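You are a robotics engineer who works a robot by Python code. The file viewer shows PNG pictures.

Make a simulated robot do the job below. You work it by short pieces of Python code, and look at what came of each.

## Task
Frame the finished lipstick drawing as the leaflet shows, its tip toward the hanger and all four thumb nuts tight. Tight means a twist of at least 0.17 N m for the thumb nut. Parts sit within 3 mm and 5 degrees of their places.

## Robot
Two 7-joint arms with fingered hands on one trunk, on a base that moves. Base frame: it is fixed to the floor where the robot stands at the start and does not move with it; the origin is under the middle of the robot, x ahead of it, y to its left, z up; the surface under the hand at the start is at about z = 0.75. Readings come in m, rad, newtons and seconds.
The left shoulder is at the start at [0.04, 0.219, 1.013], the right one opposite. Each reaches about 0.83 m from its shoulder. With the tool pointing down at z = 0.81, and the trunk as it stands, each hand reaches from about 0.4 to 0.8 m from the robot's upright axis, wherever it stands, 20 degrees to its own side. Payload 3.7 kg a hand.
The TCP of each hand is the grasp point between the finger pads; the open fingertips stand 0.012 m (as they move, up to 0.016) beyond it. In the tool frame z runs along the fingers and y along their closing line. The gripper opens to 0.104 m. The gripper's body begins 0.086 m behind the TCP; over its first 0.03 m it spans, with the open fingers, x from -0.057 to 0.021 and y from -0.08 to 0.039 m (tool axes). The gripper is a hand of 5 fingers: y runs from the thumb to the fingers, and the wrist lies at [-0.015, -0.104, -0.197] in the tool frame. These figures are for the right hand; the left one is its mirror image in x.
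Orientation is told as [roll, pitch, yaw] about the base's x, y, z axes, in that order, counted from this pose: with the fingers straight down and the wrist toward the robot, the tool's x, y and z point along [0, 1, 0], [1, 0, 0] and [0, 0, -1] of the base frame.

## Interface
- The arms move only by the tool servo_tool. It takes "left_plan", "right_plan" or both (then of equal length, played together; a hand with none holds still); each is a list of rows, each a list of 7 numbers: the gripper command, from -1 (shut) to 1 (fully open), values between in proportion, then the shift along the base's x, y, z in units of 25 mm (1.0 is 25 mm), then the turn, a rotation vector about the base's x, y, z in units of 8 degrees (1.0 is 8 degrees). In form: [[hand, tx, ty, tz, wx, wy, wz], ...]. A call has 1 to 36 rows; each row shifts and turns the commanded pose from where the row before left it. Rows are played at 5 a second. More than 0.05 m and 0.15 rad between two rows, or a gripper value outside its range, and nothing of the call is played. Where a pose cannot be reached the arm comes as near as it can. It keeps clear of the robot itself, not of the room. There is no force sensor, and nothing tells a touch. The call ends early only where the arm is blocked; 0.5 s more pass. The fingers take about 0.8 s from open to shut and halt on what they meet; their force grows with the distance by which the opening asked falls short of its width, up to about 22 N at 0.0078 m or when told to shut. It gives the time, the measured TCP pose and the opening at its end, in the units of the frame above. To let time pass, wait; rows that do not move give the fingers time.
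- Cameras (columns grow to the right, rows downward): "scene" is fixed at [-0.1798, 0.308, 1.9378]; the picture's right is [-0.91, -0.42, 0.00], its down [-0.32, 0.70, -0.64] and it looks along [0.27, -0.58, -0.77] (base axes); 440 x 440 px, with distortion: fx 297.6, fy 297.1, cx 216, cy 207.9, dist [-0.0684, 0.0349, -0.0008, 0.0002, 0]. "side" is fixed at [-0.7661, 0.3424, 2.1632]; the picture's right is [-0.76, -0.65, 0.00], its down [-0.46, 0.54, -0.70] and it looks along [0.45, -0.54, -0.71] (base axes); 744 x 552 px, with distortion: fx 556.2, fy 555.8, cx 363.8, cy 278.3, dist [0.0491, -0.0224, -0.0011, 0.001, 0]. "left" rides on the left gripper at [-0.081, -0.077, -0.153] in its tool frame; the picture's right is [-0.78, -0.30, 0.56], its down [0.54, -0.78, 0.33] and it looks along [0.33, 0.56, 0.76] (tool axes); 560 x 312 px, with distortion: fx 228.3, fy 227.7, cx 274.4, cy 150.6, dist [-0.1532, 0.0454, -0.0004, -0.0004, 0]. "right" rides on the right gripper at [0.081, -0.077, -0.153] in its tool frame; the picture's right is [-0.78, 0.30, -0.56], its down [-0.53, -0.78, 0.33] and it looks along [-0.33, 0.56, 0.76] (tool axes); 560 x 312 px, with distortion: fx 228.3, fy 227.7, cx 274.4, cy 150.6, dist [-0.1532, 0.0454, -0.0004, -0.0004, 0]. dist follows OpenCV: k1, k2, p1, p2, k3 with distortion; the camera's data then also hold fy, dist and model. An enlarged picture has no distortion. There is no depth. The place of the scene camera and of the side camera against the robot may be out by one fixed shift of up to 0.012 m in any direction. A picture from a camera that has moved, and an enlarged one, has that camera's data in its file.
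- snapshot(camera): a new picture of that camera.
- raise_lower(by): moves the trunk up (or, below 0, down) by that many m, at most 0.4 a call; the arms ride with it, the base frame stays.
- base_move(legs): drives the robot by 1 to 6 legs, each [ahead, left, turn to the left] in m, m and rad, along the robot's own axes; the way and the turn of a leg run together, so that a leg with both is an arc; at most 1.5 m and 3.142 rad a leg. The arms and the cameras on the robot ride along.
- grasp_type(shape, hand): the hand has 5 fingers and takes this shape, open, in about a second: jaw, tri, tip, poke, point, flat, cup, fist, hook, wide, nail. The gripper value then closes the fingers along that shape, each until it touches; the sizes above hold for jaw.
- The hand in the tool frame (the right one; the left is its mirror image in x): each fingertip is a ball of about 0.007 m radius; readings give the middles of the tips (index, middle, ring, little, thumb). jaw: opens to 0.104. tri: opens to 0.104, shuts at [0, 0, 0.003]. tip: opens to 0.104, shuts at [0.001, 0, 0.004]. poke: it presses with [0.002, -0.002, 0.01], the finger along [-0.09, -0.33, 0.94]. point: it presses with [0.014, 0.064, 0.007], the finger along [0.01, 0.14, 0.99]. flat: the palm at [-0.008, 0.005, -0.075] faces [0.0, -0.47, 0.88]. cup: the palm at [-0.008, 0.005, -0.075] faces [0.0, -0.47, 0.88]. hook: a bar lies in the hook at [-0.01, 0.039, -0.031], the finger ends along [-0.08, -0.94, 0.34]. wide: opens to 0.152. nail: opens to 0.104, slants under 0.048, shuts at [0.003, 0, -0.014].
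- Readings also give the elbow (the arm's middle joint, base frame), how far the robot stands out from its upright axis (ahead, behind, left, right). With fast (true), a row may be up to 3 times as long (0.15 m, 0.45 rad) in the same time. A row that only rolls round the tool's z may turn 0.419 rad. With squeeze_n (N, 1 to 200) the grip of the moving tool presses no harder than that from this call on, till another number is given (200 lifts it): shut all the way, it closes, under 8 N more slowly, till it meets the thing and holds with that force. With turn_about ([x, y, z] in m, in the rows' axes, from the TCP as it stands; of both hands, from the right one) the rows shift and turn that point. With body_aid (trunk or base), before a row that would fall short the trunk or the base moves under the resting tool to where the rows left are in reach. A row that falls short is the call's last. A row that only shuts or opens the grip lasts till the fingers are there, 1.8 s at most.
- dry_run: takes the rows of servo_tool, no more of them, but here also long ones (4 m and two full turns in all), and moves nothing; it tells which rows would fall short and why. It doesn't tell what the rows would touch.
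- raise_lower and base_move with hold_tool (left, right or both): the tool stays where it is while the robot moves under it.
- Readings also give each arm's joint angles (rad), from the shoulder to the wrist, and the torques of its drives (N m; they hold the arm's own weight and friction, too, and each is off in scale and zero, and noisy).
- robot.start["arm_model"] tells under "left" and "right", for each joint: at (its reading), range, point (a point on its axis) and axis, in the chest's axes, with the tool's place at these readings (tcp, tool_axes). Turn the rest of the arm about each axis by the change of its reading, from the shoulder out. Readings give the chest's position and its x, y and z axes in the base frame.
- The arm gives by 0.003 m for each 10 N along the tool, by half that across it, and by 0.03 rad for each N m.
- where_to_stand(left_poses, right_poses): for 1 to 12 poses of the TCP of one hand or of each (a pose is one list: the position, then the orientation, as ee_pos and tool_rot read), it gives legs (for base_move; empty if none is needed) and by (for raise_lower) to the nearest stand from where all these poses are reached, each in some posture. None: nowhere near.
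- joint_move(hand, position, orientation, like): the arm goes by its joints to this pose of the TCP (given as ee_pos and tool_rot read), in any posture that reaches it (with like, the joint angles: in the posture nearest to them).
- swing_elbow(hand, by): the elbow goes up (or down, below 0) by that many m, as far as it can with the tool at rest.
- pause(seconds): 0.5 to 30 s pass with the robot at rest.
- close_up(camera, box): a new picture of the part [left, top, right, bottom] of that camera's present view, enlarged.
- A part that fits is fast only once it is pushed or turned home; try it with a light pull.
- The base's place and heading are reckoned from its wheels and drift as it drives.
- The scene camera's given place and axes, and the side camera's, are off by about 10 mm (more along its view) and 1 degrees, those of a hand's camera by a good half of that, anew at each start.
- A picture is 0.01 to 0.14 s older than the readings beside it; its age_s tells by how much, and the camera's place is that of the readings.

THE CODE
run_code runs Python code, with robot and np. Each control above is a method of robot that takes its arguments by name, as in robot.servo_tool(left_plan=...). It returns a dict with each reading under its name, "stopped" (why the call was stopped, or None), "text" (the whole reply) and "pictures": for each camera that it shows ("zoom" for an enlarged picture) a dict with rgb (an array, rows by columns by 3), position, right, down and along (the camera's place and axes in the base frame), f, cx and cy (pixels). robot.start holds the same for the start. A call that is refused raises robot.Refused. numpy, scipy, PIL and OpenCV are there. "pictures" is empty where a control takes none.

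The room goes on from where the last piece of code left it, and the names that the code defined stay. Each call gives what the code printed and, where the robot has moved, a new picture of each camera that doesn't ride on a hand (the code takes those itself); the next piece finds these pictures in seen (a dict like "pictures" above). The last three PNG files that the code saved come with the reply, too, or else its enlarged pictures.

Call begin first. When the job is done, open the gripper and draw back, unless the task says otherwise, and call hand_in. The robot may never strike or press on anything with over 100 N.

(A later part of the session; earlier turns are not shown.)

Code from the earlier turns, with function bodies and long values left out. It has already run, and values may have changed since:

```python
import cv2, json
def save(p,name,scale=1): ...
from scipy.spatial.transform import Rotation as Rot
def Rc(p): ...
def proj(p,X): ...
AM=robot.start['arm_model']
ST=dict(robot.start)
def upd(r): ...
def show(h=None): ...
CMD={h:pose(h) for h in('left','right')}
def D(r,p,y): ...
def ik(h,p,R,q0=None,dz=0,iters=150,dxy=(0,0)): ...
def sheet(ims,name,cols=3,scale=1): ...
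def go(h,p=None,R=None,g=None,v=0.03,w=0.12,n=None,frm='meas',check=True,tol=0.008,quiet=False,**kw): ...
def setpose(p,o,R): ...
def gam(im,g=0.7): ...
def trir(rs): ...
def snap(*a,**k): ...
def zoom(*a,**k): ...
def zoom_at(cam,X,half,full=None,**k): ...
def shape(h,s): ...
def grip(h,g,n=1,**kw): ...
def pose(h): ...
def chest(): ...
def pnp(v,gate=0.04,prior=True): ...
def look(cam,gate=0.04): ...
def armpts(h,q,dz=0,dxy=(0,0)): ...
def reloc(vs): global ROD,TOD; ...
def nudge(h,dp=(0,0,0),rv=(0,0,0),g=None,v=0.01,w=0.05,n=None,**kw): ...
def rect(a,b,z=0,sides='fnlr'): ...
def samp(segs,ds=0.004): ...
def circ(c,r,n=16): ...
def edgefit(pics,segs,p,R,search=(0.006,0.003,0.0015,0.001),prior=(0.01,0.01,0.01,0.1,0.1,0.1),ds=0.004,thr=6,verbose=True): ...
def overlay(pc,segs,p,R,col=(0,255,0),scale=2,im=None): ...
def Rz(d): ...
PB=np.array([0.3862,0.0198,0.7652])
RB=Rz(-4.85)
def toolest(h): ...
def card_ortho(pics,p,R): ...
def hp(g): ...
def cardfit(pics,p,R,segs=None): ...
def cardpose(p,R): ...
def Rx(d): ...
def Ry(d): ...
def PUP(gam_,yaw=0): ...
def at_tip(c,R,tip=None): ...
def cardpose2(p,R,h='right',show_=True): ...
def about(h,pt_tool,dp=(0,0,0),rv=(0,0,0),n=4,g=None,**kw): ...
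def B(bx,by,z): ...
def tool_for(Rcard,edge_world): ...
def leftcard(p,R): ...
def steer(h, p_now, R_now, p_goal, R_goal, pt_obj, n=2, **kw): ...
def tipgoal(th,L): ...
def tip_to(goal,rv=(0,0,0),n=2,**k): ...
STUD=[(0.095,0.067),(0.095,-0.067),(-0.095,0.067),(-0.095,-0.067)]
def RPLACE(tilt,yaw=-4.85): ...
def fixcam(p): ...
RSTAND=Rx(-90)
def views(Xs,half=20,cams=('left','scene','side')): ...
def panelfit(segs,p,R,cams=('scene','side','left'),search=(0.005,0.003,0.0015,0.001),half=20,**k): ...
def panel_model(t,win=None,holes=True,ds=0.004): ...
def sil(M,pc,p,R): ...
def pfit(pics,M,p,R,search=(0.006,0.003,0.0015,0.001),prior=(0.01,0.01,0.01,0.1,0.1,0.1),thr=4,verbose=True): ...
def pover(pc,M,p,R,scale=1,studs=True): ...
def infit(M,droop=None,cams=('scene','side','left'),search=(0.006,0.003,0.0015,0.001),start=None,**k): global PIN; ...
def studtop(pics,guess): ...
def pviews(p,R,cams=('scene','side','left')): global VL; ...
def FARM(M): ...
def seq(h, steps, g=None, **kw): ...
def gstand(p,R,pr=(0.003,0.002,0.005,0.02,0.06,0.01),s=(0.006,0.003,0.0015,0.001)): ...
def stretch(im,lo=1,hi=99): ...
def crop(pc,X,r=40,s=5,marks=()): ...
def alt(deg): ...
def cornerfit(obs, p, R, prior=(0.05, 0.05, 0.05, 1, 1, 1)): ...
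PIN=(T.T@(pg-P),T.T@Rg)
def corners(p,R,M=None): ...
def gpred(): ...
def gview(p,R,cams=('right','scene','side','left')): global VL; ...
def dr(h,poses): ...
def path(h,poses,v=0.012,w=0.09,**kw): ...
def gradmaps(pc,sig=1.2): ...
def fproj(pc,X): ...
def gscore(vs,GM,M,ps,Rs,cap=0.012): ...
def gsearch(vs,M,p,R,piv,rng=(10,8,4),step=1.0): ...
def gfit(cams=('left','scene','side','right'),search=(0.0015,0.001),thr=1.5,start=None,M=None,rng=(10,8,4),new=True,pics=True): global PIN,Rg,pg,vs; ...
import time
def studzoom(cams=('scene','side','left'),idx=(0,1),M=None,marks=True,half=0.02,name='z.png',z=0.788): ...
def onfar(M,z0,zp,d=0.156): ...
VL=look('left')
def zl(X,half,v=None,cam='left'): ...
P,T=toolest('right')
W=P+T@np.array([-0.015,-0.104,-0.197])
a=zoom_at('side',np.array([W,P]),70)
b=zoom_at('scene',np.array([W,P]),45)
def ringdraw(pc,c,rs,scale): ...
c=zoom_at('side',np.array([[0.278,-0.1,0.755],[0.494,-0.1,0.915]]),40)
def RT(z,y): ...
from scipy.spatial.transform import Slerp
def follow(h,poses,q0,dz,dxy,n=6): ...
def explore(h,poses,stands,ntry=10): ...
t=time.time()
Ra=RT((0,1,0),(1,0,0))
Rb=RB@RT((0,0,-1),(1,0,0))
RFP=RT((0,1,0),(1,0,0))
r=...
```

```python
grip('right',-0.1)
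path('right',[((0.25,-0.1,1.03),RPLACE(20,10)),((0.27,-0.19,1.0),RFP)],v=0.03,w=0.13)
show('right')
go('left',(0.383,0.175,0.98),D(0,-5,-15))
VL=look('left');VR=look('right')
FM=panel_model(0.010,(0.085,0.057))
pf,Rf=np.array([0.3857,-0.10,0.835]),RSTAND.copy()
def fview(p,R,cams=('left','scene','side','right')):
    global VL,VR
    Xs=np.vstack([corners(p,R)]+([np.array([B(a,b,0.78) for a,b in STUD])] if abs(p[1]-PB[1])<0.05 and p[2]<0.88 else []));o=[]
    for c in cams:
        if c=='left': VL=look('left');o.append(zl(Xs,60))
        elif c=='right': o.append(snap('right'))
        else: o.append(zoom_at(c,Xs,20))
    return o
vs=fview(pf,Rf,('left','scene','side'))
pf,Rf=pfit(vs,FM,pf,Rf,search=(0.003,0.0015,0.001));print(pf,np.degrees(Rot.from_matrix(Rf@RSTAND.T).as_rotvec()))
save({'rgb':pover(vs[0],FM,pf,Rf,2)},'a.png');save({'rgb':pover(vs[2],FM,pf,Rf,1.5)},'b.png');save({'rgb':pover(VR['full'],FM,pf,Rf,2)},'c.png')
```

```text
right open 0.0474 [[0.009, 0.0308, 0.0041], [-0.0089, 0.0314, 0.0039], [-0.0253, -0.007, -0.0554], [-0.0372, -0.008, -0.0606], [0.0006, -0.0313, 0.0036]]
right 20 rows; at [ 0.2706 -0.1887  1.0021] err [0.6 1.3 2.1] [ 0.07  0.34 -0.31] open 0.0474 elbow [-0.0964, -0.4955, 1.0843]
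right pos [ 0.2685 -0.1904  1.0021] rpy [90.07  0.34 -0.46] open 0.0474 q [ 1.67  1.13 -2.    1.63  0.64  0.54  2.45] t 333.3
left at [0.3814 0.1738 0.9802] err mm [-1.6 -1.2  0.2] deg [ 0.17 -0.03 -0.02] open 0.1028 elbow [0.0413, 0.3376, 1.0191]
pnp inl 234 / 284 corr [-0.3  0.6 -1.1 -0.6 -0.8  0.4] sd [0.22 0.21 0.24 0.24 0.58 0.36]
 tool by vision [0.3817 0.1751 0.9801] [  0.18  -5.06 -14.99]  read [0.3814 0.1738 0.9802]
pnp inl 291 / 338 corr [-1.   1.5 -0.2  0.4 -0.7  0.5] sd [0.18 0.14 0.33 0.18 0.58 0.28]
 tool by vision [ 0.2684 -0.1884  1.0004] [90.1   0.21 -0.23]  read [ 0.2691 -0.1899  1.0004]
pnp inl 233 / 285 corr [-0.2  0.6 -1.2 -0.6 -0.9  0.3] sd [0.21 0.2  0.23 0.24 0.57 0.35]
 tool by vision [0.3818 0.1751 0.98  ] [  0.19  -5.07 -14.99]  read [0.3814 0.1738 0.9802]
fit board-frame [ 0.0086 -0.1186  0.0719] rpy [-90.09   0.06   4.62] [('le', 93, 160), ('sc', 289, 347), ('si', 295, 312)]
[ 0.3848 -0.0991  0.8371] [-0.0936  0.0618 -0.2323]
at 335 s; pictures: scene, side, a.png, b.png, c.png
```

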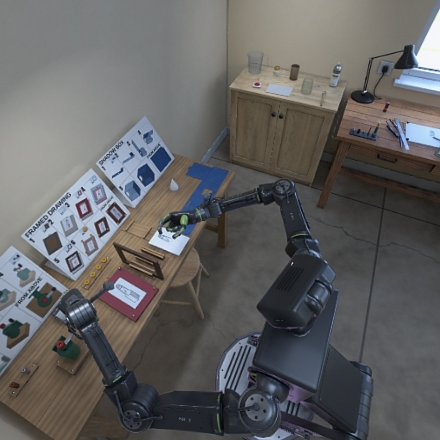

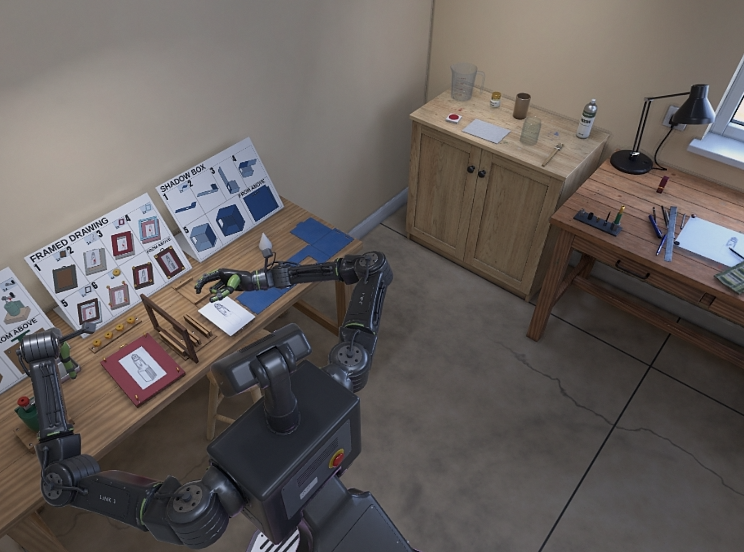

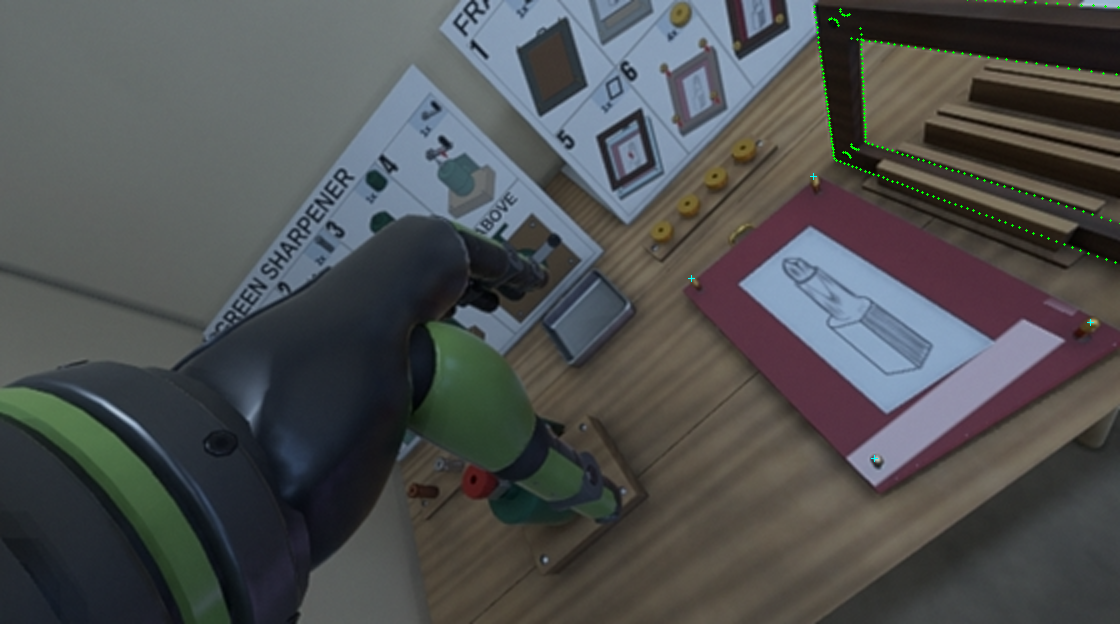

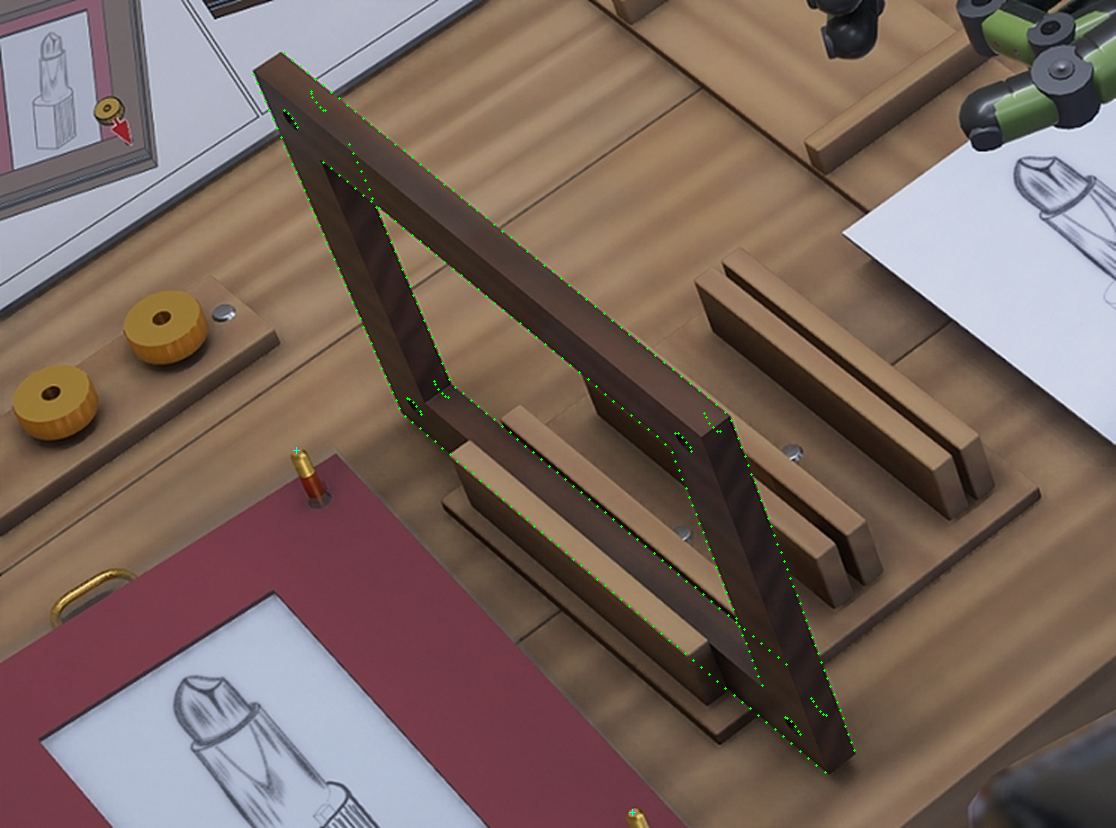

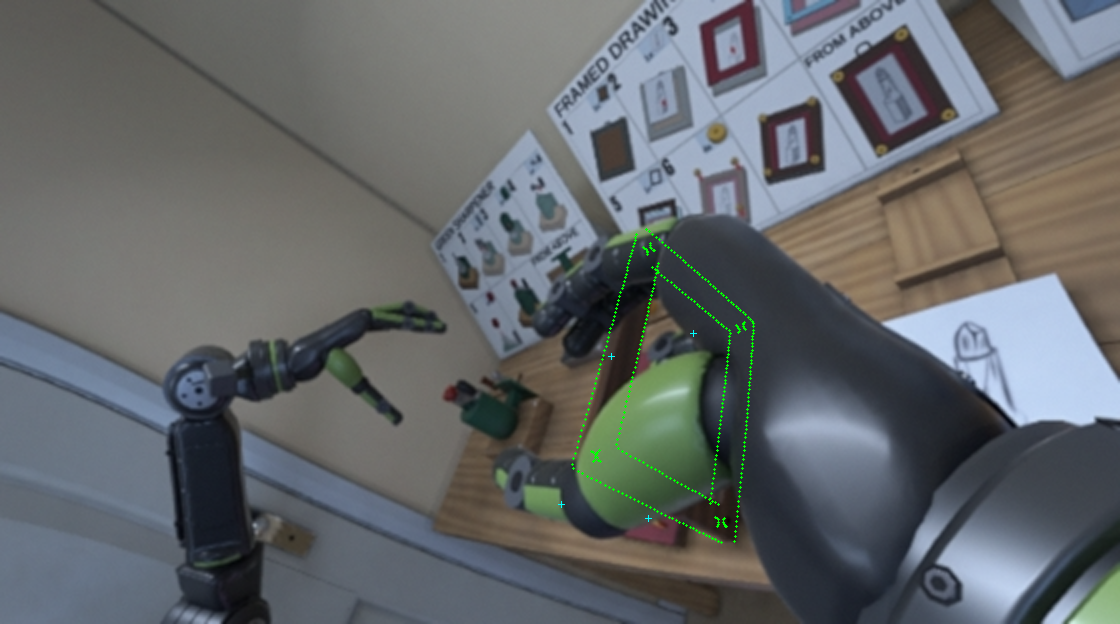

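```python
path('right',[((0.289,-0.165,0.90),RFP),((0.289,-0.14,0.848),RFP)],v=0.02)
VR=look('right')
vs=fview(pf,Rf,('left','scene','side'))+[zl(corners(pf,Rf),30,VR,'right'),VR['full']]
pf,Rf=pfit(vs,FM,pf,Rf,search=(0.003,0.0015,0.001));print(pf,np.degrees(Rot.from_matrix(Rf@RSTAND.T).as_rotvec()))
print('toolest',toolest('right')[0],VR['tool'][0],CMD['right'][0])
save({'rgb':pover(vs[1],FM,pf,Rf,2)},'a.png');save({'rgb':pover(vs[2],FM,pf,Rf,1.5)},'b.png');save({'rgb':pover({**VR['full'],'rgb':gam(VR['full']['rgb'],0.7)},FM,pf,Rf,2)},'c.png')
dr('right',[((0.289,-0.103,0.848),RFP),((0.289,-0.103,0.90),RFP),((0.289,0.02,0.90),RFP),((0.29,0.04,0.85),RB@D(0,0,0)),((0.29,0.04,0.778),RB@D(0,0,0))])
print(ST['right_joint angles'])
```

```text
right 9 rows; at [ 0.2867 -0.1397  0.8505] err [-2.3  0.3  2.5] [ 0.07  0.34 -0.31] open 0.0474 elbow [-0.043, -0.4491, 0.9982]
pnp inl 120 / 173 corr [-1.   0.9 -1.1  0.1 -2.5 -0.3] sd [0.33 0.23 0.4  0.3  0.83 0.56]
 tool by vision [ 0.2872 -0.1392  0.8489] [90.08  0.19 -0.31]  read [ 0.2867 -0.1397  0.8505]
pnp inl 236 / 278 corr [-0.6  0.2 -0.3  0.7 -0.6  0.3] sd [0.2  0.2  0.23 0.23 0.55 0.34]
 tool by vision [0.382  0.1764 0.9799] [  0.17  -5.   -14.97]  read [0.3829 0.1759 0.9802]
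fit board-frame [ 0.0095 -0.119   0.0706] rpy [-90.08   0.14   4.63] [('le', 59, 163), ('sc', 279, 346), ('si', 294, 315), ('ri', 139, 276), ('ri', 138, 274)]
[ 0.3856 -0.0996  0.8358] [-0.078   0.1438 -0.2204]
toolest [ 0.288  -0.14    0.8499] [ 0.2872 -0.1392  0.8489] [ 0.289 -0.14   0.848]
16 every row is in reach
right fingertips at the last pose, as now bent (base frame): [[0.321, 0.045, 0.772], [0.32, 0.027, 0.772], [0.281, 0.015, 0.832], [0.279, 0.003, 0.838], [0.259, 0.041, 0.774]]
[1.215, 0.866, -1.827, 1.344, 0.81, 0.66, 2.096]
at 338 s; pictures: scene, side, a.png, b.png, c.png
```

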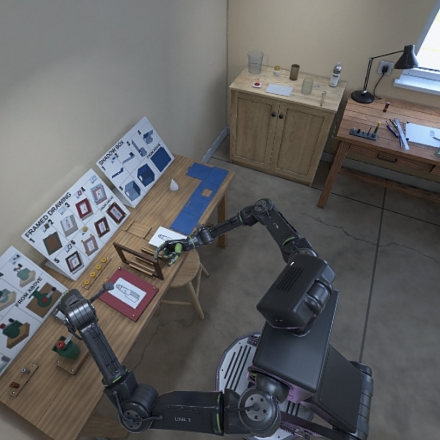

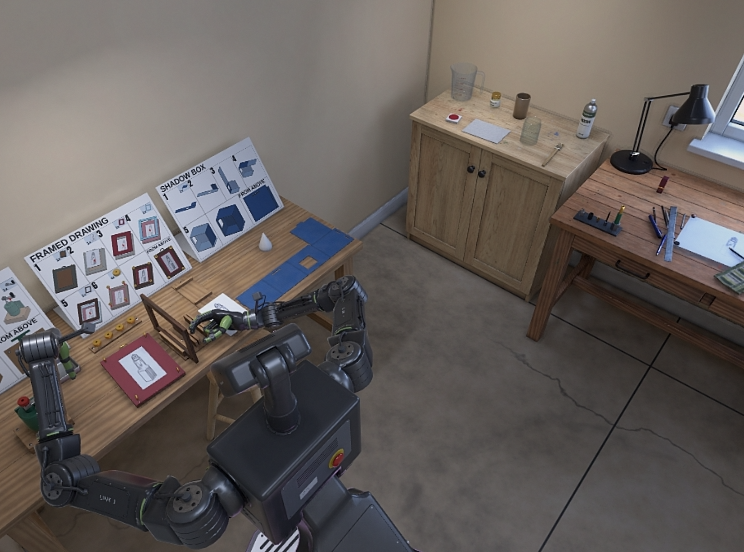

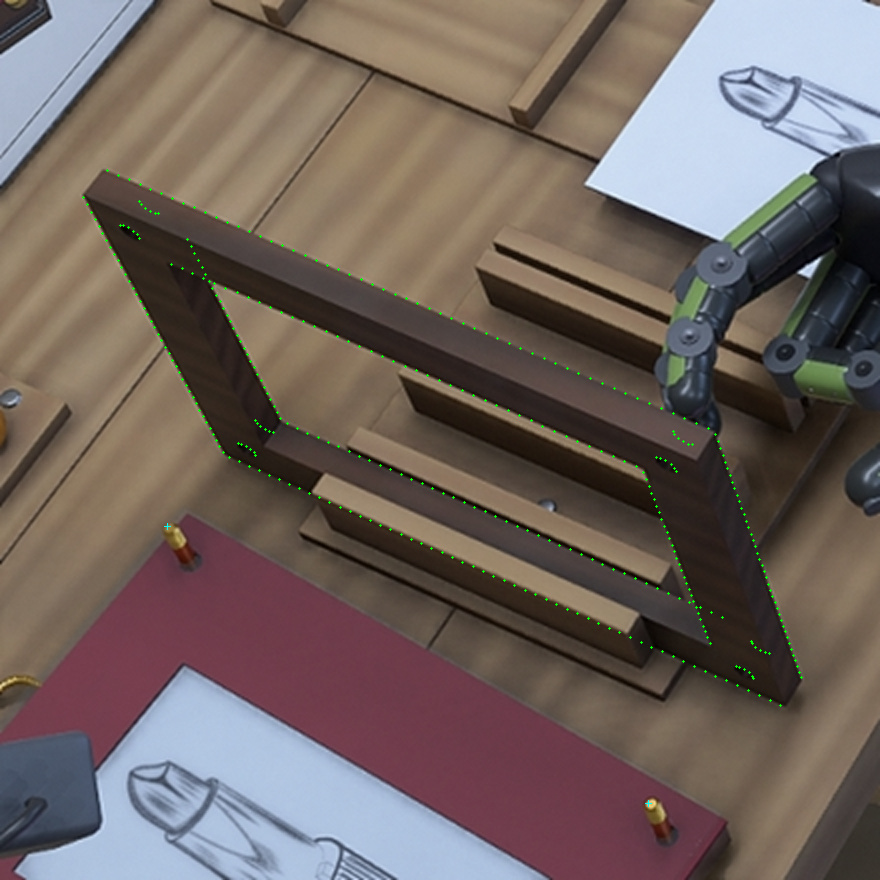

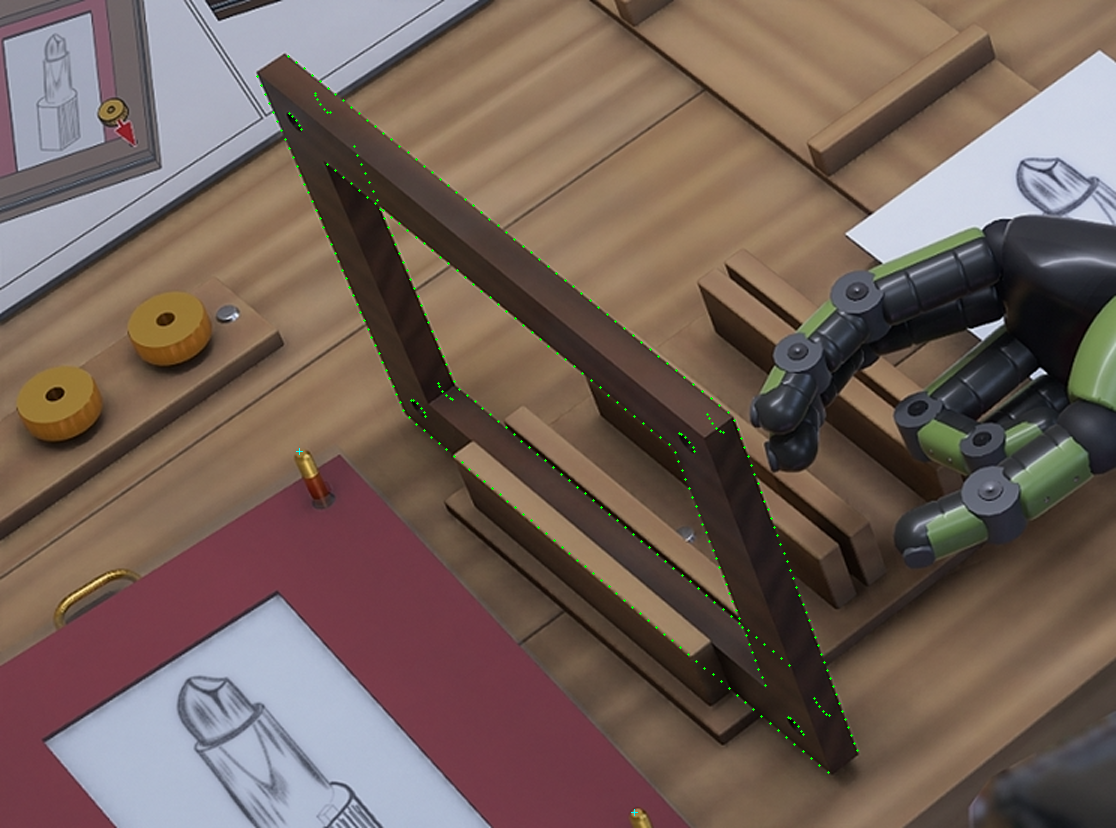

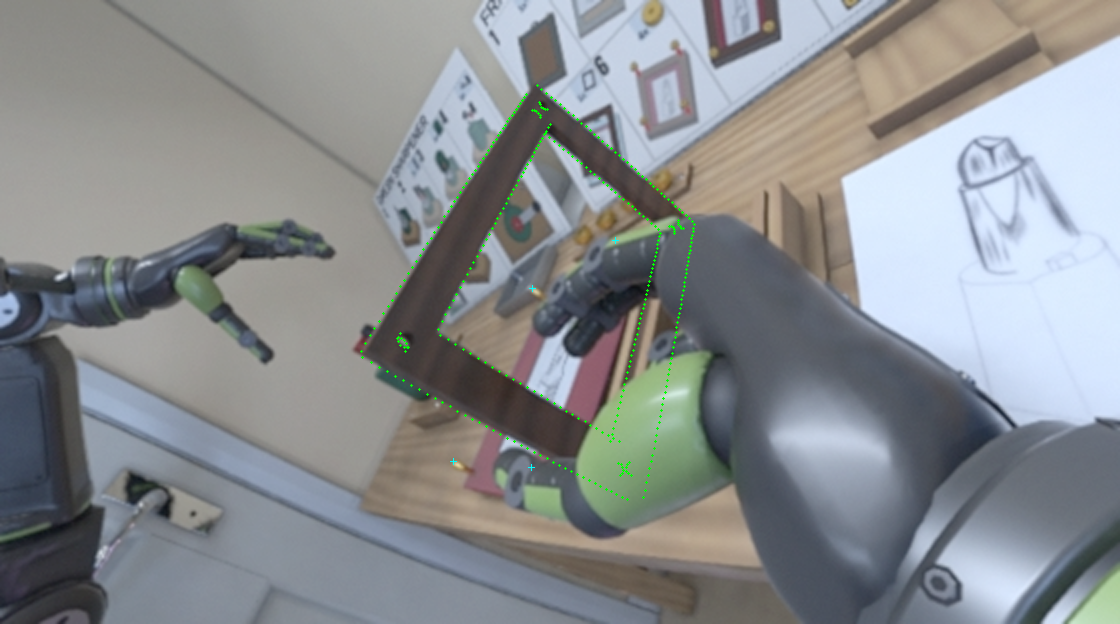

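```python
def settle(h,goal,tol=0.0006,tries=3):
    for i in range(tries):
        v=look(h);e=np.array(goal)-v['tool'][0];print('  err mm',(e*1000).round(1))
        if np.abs(e).max()<tol or i==tries-1: break
        nudge(h,e*0.9,quiet=True)
    return v
nudge('right',(0.0015,0.036,-0.001),v=0.008,g=-0.25)
VR=settle('right',(0.2891,-0.1027,0.846),tol=0.0008)
print(ST['right_fingertips'])
P,T=VR['tool'];tips=np.array([P+T@np.array(t) for t in ST['right_fingertips']])[[0,1,4]];print(tips)
ims=[]
for c in('side','scene'):
    z=zoom_at(c,P[None],62 if c=='side' else 37);ims.append(crop(z,P,110,2.5,marks=[(tips,(0,255,0))]))
z=zl(P,50,VR,'right');ims.append(crop(z,P,150,550/300,marks=[(tips,(0,255,0))]))
sheet(ims,'z.png',3)
```

```text
right at [ 0.2892 -0.1043  0.8487] err mm [-1.3 -0.3  1.7] deg [ 0.07  0.34 -0.31] open 0.0399 elbow [-0.0341, -0.436, 0.9843]
pnp inl 108 / 150 corr [-1.1  0.6 -0.8  0.1 -2.6  0.1] sd [0.34 0.26 0.43 0.33 0.9  0.62]
 tool by vision [ 0.289  -0.1032  0.8477] [90.1   0.15 -0.26]  read [ 0.2892 -0.1043  0.8487]
  err mm [ 0.1  0.5 -1.7]
pnp inl 114 / 158 corr [-0.1  1.4 -1.3  0.4 -1.3  0.3] sd [0.36 0.24 0.4  0.31 0.85 0.62]
 tool by vision [ 0.2888 -0.1023  0.8463] [90.09  0.21 -0.27]  read [ 0.2893 -0.1032  0.8475]
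  err mm [ 0.3 -0.4 -0.3]
[[0.0092, 0.0275, 0.004], [-0.0086, 0.0268, 0.0036], [-0.0253, -0.007, -0.0554], [-0.0354, -0.0077, -0.0619], [0.0002, -0.0275, 0.0026]]
[[ 0.3164 -0.0985  0.8554]
 [ 0.3156 -0.0988  0.8376]
 [ 0.2614 -0.0996  0.8466]]
at 340 s; pictures: scene, side, z.png
```

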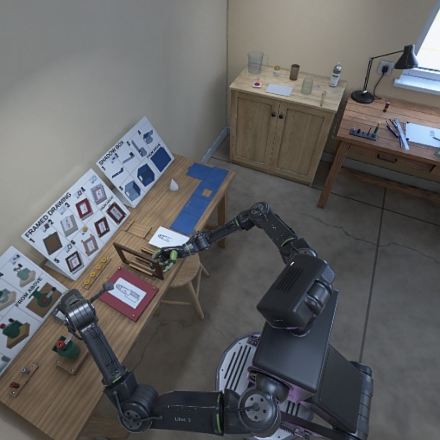

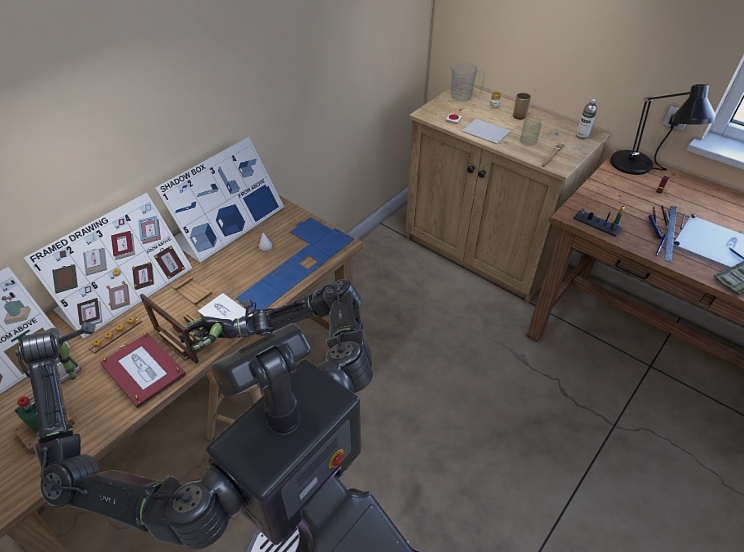

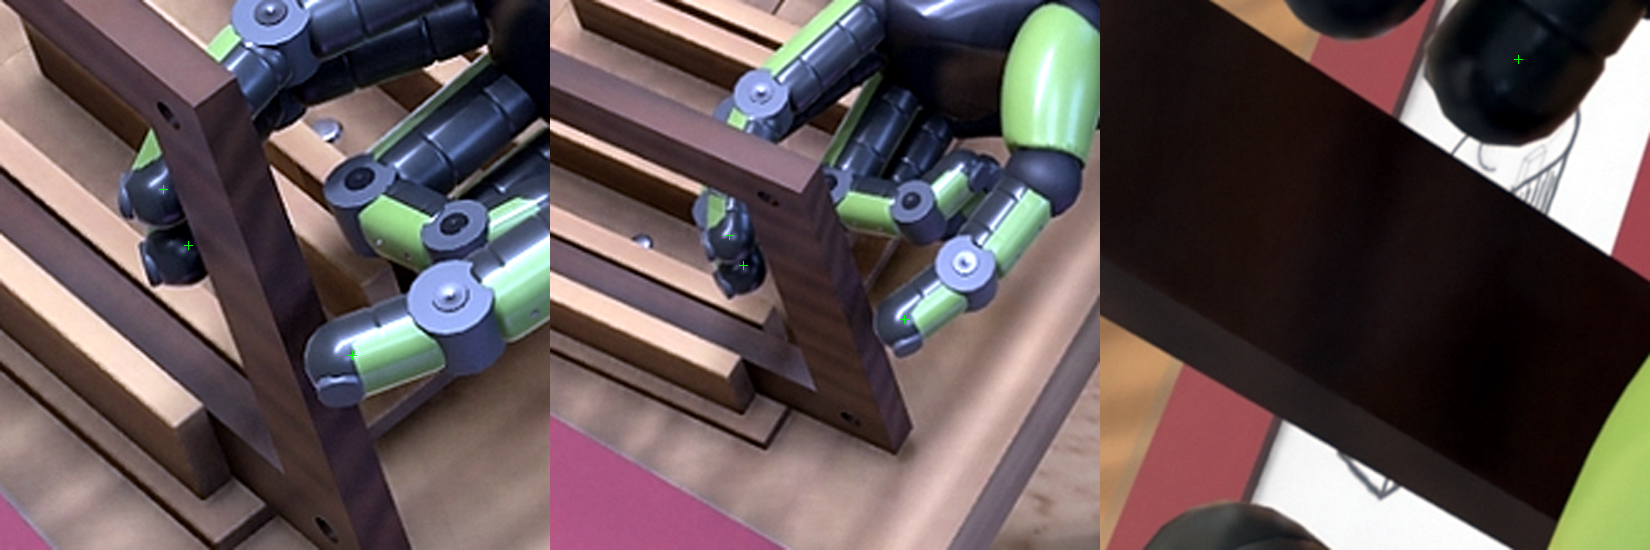

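```python
nudge('right',(0,-0.022,0),v=0.008)
grip('right',-0.9)
BOXF=None
f0=snap('side');uv=proj(f0,[[0.285,-0.1,0.915]])[0];BOXF=[uv[0]-62,uv[1]-46,uv[0]+62,uv[1]+46]
def fcorner():
    z=zoom('side',BOXF);u,w=np.round(proj(z,[[0.29,-0.1,0.91]])[0]).astype(int);return cv2.cvtColor(np.asarray(z['rgb']),cv2.COLOR_RGB2GRAY)[w-35:w+25,u-45:u+15].astype(np.float32)
def shift(a,b):
    Wm=np.eye(2,3,dtype=np.float32);cv2.findTransformECC(a,b,Wm,cv2.MOTION_TRANSLATION,(3,60,1e-5),None,3);return Wm[:,2]
ref=fcorner()
v=look('right');y0=v['tool'][0][1]
nudge('right',(0,(-0.1042-0.011-0.005)-y0,0),quiet=True)
for i in range(8):
    v=look('right');s=shift(ref,fcorner());P,T=v['tool']
    front=max((P+T@np.array(t))[1] for t in ST['right_fingertips'])+0.007
    print('predicted gap mm',round((-0.1042-front)*1000,1),'frame shift px',s.round(2))
    if np.abs(s).max()>1.0: break
    nudge('right',(0,0.001,0),quiet=True)
print(ST['right_fingertips'])
```

```text
right at [ 0.2904 -0.1243  0.8472] err mm [-0.2  1.3  1.7] deg [ 0.07  0.34 -0.31] open 0.0399 elbow [-0.0396, -0.4439, 0.9874]
right open 0.0067 [[0.0091, 0.0091, 0.0039], [-0.009, 0.0088, 0.0042], [-0.0253, -0.007, -0.0554], [-0.0354, -0.0077, -0.0619], [0.0, -0.0098, 0.0013]]
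pnp inl 112 / 154 corr [-0.8  0.3 -1.   0.5 -1.6  0.3] sd [0.36 0.25 0.41 0.34 0.82 0.63]
 tool by vision [ 0.2897 -0.1237  0.8461] [90.09  0.19 -0.25]  read [ 0.2905 -0.1242  0.8471]
pnp inl 122 / 164 corr [-0.8 -0.  -1.7  0.8 -3.5  0.6] sd [0.36 0.26 0.35 0.34 0.73 0.64]
 tool by vision [ 0.29   -0.1206  0.8459] [90.1   0.16 -0.24]  read [ 0.2897 -0.1205  0.8476]
predicted gap mm 5.5 frame shift px [-0.01  0.01]
pnp inl 130 / 172 corr [-0.6 -0.  -1.2  0.6 -3.3  0.8] sd [0.32 0.24 0.38 0.32 0.78 0.58]
 tool by vision [ 0.2898 -0.1204  0.8461] [90.09  0.17 -0.22]  read [ 0.2895 -0.1203  0.8473]
predicted gap mm 5.2 frame shift px [-0.03 -0.02]
pnp inl 118 / 168 corr [-0.   0.3 -1.1  1.4 -2.9  0.8] sd [0.36 0.27 0.42 0.35 0.88 0.66]
 tool by vision [ 0.2898 -0.1194  0.8454] [90.1   0.13 -0.23]  read [ 0.2893 -0.1195  0.8464]
predicted gap mm 4.2 frame shift px [-0.04 -0.  ]
pnp inl 108 / 150 corr [ 0.   0.4 -1.2  1.5 -2.8  0.7] sd [0.36 0.26 0.46 0.35 0.95 0.63]
 tool by vision [ 0.2894 -0.1182  0.8454] [90.13  0.21 -0.2 ]  read [ 0.2887 -0.119   0.8461]
predicted gap mm 3.0 frame shift px [0.02 0.02]
pnp inl 136 / 186 corr [-0.4  0.3 -2.4  0.9 -1.9 -0.8] sd [0.31 0.23 0.38 0.3  0.8  0.55]
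 tool by vision [ 0.289  -0.1171  0.8457] [90.1   0.21 -0.28]  read [ 0.2888 -0.1174  0.8479]
predicted gap mm 1.9 frame shift px [-1.65  1.03]
[[0.0091, 0.0091, 0.0039], [-0.0094, 0.0097, 0.004], [-0.0253, -0.007, -0.0554], [-0.0354, -0.0077, -0.0619], [-0.0005, -0.0101, 0.0035]]
at 345 s; pictures: scene, side, 1563_zoom.png, 1564_zoom.png, 1565_zoom.png
```

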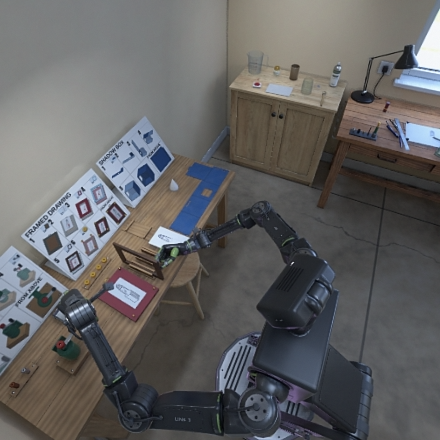

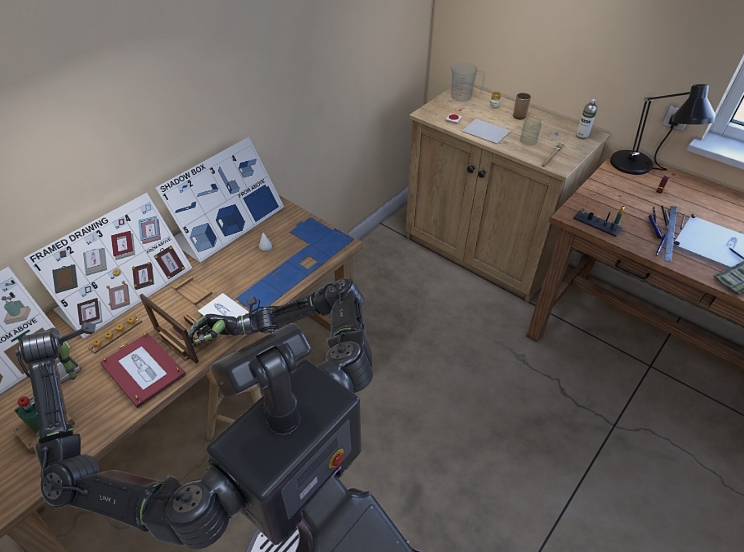

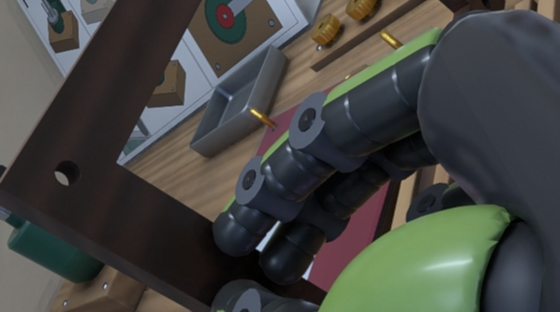

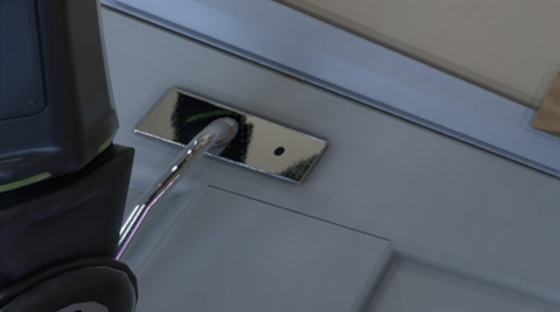

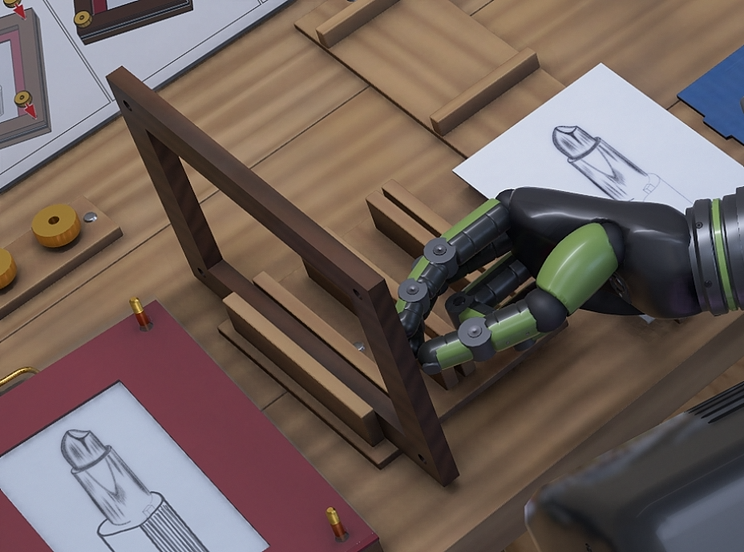

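```python
nudge('right',(0,-0.008,0),v=0.004)
grip('right',-0.25)
VR=look('right')
vs=fview(pf,Rf,('scene','side'))+[zl(corners(pf,Rf),30,VR,'right'),VR['full']]
pf,Rf=pfit(vs,FM,pf,Rf,search=(0.002,0.001));print(pf,np.degrees(Rot.from_matrix(Rf@RSTAND.T).as_rotvec()))
cb=pf+Rf@np.array([-0.0965,-0.010,0]);print('bar point',cb)
goal=cb-np.array([0,0.0057,0])
nudge('right',goal-VR['tool'][0],v=0.006)
VR=settle('right',goal,tol=0.0007)
```

```text
right at [ 0.2897 -0.1246  0.8473] err mm [-0.9  1.5  1.8] deg [ 0.07  0.34 -0.31] open 0.0061 elbow [-0.0398, -0.4415, 0.9922]
right open 0.0354 [[0.009, 0.0266, 0.0042], [-0.0087, 0.0266, 0.0039], [-0.0253, -0.007, -0.0554], [-0.0354, -0.0077, -0.0619], [0.0002, -0.0267, 0.003]]
pnp inl 115 / 165 corr [-0.9  0.5 -1.5  0.7 -2.2  1.4] sd [0.35 0.27 0.44 0.36 0.91 0.65]
 tool by vision [ 0.2893 -0.1247  0.8459] [90.11  0.19 -0.21]  read [ 0.2898 -0.1246  0.8474]
fit board-frame [ 0.0099 -0.1191  0.0701] rpy [-90.05   0.17   4.68] [('sc', 273, 341), ('si', 293, 308), ('ri', 154, 265), ('ri', 142, 269)]
[ 0.386  -0.0997  0.8353] [-0.0487  0.1667 -0.1703]
bar point [ 0.2895 -0.0994  0.8456]
right at [ 0.2904 -0.1061  0.8463] err mm [-0.5  0.4  1.1] deg [ 0.07  0.17 -0.14] open 0.0354 elbow [-0.0319, -0.4376, 0.9867]
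pnp inl 115 / 164 corr [-0.4  1.7 -0.4  0.4  0.  -0.7] sd [0.34 0.25 0.41 0.32 0.85 0.61]
 tool by vision [ 0.29   -0.1047  0.8463] [90.09  0.22 -0.21]  read [ 0.2904 -0.1061  0.8463]
  err mm [-0.5 -0.4 -0.7]
pnp inl 115 / 152 corr [-0.1  0.2 -0.4  0.8 -0.1  0. ] sd [0.35 0.25 0.42 0.33 0.87 0.62]
 tool by vision [ 0.2897 -0.1055  0.8459] [90.11  0.27 -0.21]  read [ 0.2895 -0.1063  0.8462]
  err mm [-0.3  0.4 -0.3]
at 348 s; pictures: scene, side, 1595_zoom.png, 1596_zoom.png, 1597_zoom.png
```

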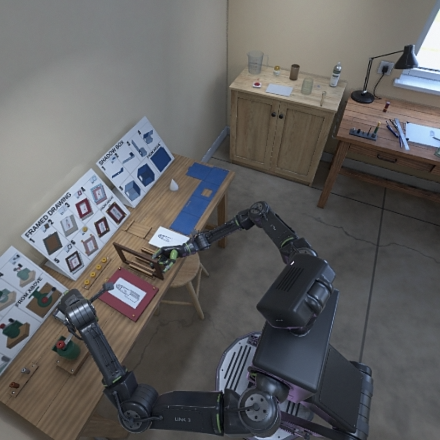

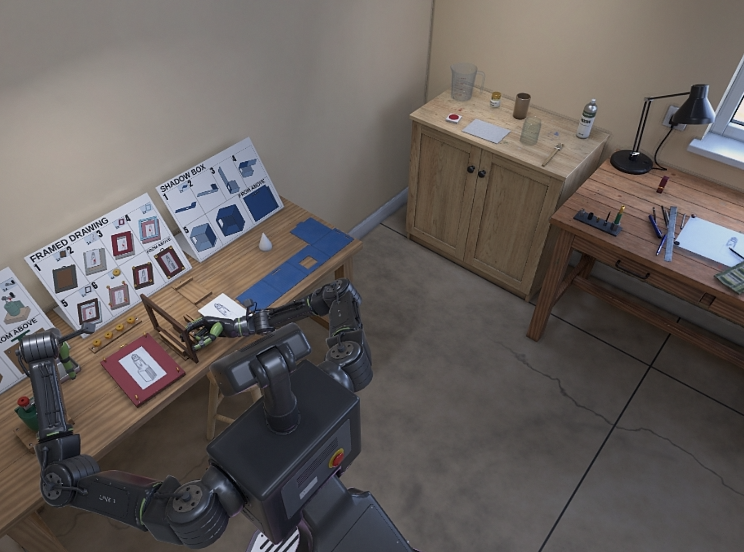

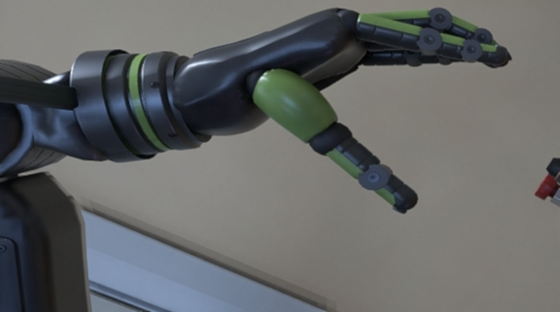

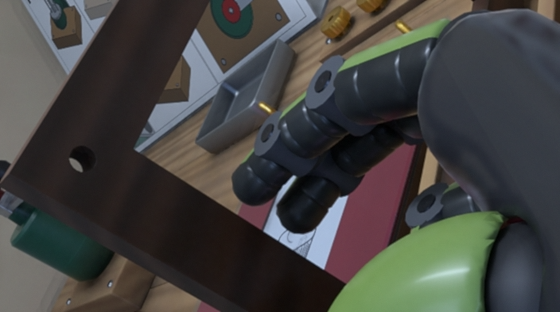

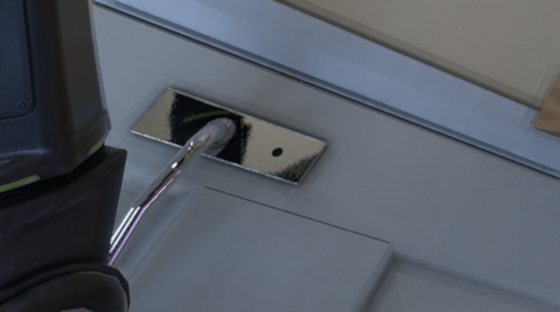

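```python
def ffit(cams=('scene','side','right'),search=(0.003,0.0015,0.001),start=None,rng=None,pics=True,new=True):
    global PIN,pf,Rf,vs
    p,R=gpred() if start is None else start
    if new: vs=fview(p,R,cams)
    P,T=toolest('right')
    if rng: p,R=gsearch(vs,FM,p,R,P+T@np.array([0,0,0.005]),rng,step=1.5)
    pf,Rf=pfit(vs,FM,p,R,search=search,thr=3)
    PIN=(T.T@(pf-P),T.T@Rf)
    print(' bar point in tool mm',((PIN[0]+PIN[1]@np.array([-0.0965,FY,0]))*1000).round(1),'rot in tool deg',np.degrees(Rot.from_matrix(PIN[1]@FREF.T).as_rotvec()).round(1))
    H=np.array([RB.T@(pf+Rf@np.array([a,b,-0.005])-B(a,b,0.790)) for a,b in STUD]);print(' holes-studtips',(H*1000).round(1).tolist())
    if pics:
        for i,(v,nm) in enumerate(zip(vs,'abc')): save({'rgb':pover({**v,'rgb':gam(v['rgb'],0.75)},FM,pf,Rf,2 if v['rgb'].shape[1]<700 else 1.5,True)},nm+'.png')
# object axes so that they equal the board's when laid down: y up, z toward -y
Rf=Rf@Rx(180);FY=0.010;FREF=RFP.T@RSTAND@Rx(180)
grip('right',-0.5);grip('right',-1,squeeze_n=200)
ffit(start=(pf,Rf),pics=False)
nudge('right',(0,0,0.014),v=0.004)
print(ST['right_fingertips'])
ffit(rng=(3,3,9))
```

```text
right open 0.0251 [[0.0093, 0.0205, 0.0036], [-0.0097, 0.0196, 0.0038], [-0.0253, -0.0071, -0.0561], [-0.037, -0.008, -0.0619], [0.0004, -0.0214, 0.0035]]
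right open 0.0176 [[0.0084, 0.0162, 0.0045], [-0.009, 0.0163, 0.0041], [-0.0245, -0.0059, -0.0597], [-0.0361, -0.0072, -0.0663], [-0.0009, -0.0161, 0.0028]]
fit board-frame [ 0.0092 -0.1191  0.0705] rpy [89.91  0.12  4.92] [('sc', 267, 338), ('si', 288, 321), ('ri', 108, 260)]
 bar point in tool mm [-0.2 -0.8  5.8] rot in tool deg [ 0.3 -0.2 -0.2]
 holes-studtips [[8.6, -172.9, 112.4], [8.3, -39.1, -21.6], [9.3, -189.2, 112.8], [9.0, -55.4, -21.2]]
right at [ 0.2899 -0.106   0.8594] err mm [-0.5  0.9  0.9] deg [ 0.18  0.4  -0.2 ] open 0.0174 elbow [-0.035, -0.4408, 0.9942]
[[0.0081, 0.0153, 0.0039], [-0.0097, 0.0147, 0.0041], [-0.0256, -0.0055, -0.0644], [-0.0372, -0.0044, -0.0697], [0.0004, -0.0158, 0.0032]]
 search [np.float64(2.11), np.float64(2.11), np.float64(1.84), np.float64(1.77), np.float64(1.67), np.float64(1.66)] median 1.13
fit board-frame [ 0.0101 -0.1153  0.0766] rpy [90.89  4.44  5.06] [('sc', 43, 146), ('si', 53, 105), ('ri', 102, 203)]
 bar point in tool mm [0.3 0.3 9.7] rot in tool deg [0.4 0.8 4. ]
 holes-studtips [[14.3, -169.5, 111.3], [3.8, -34.4, -22.3], [15.6, -186.2, 126.0], [5.1, -51.1, -7.5]]
at 352 s; pictures: scene, side, a.png, b.png, c.png
```

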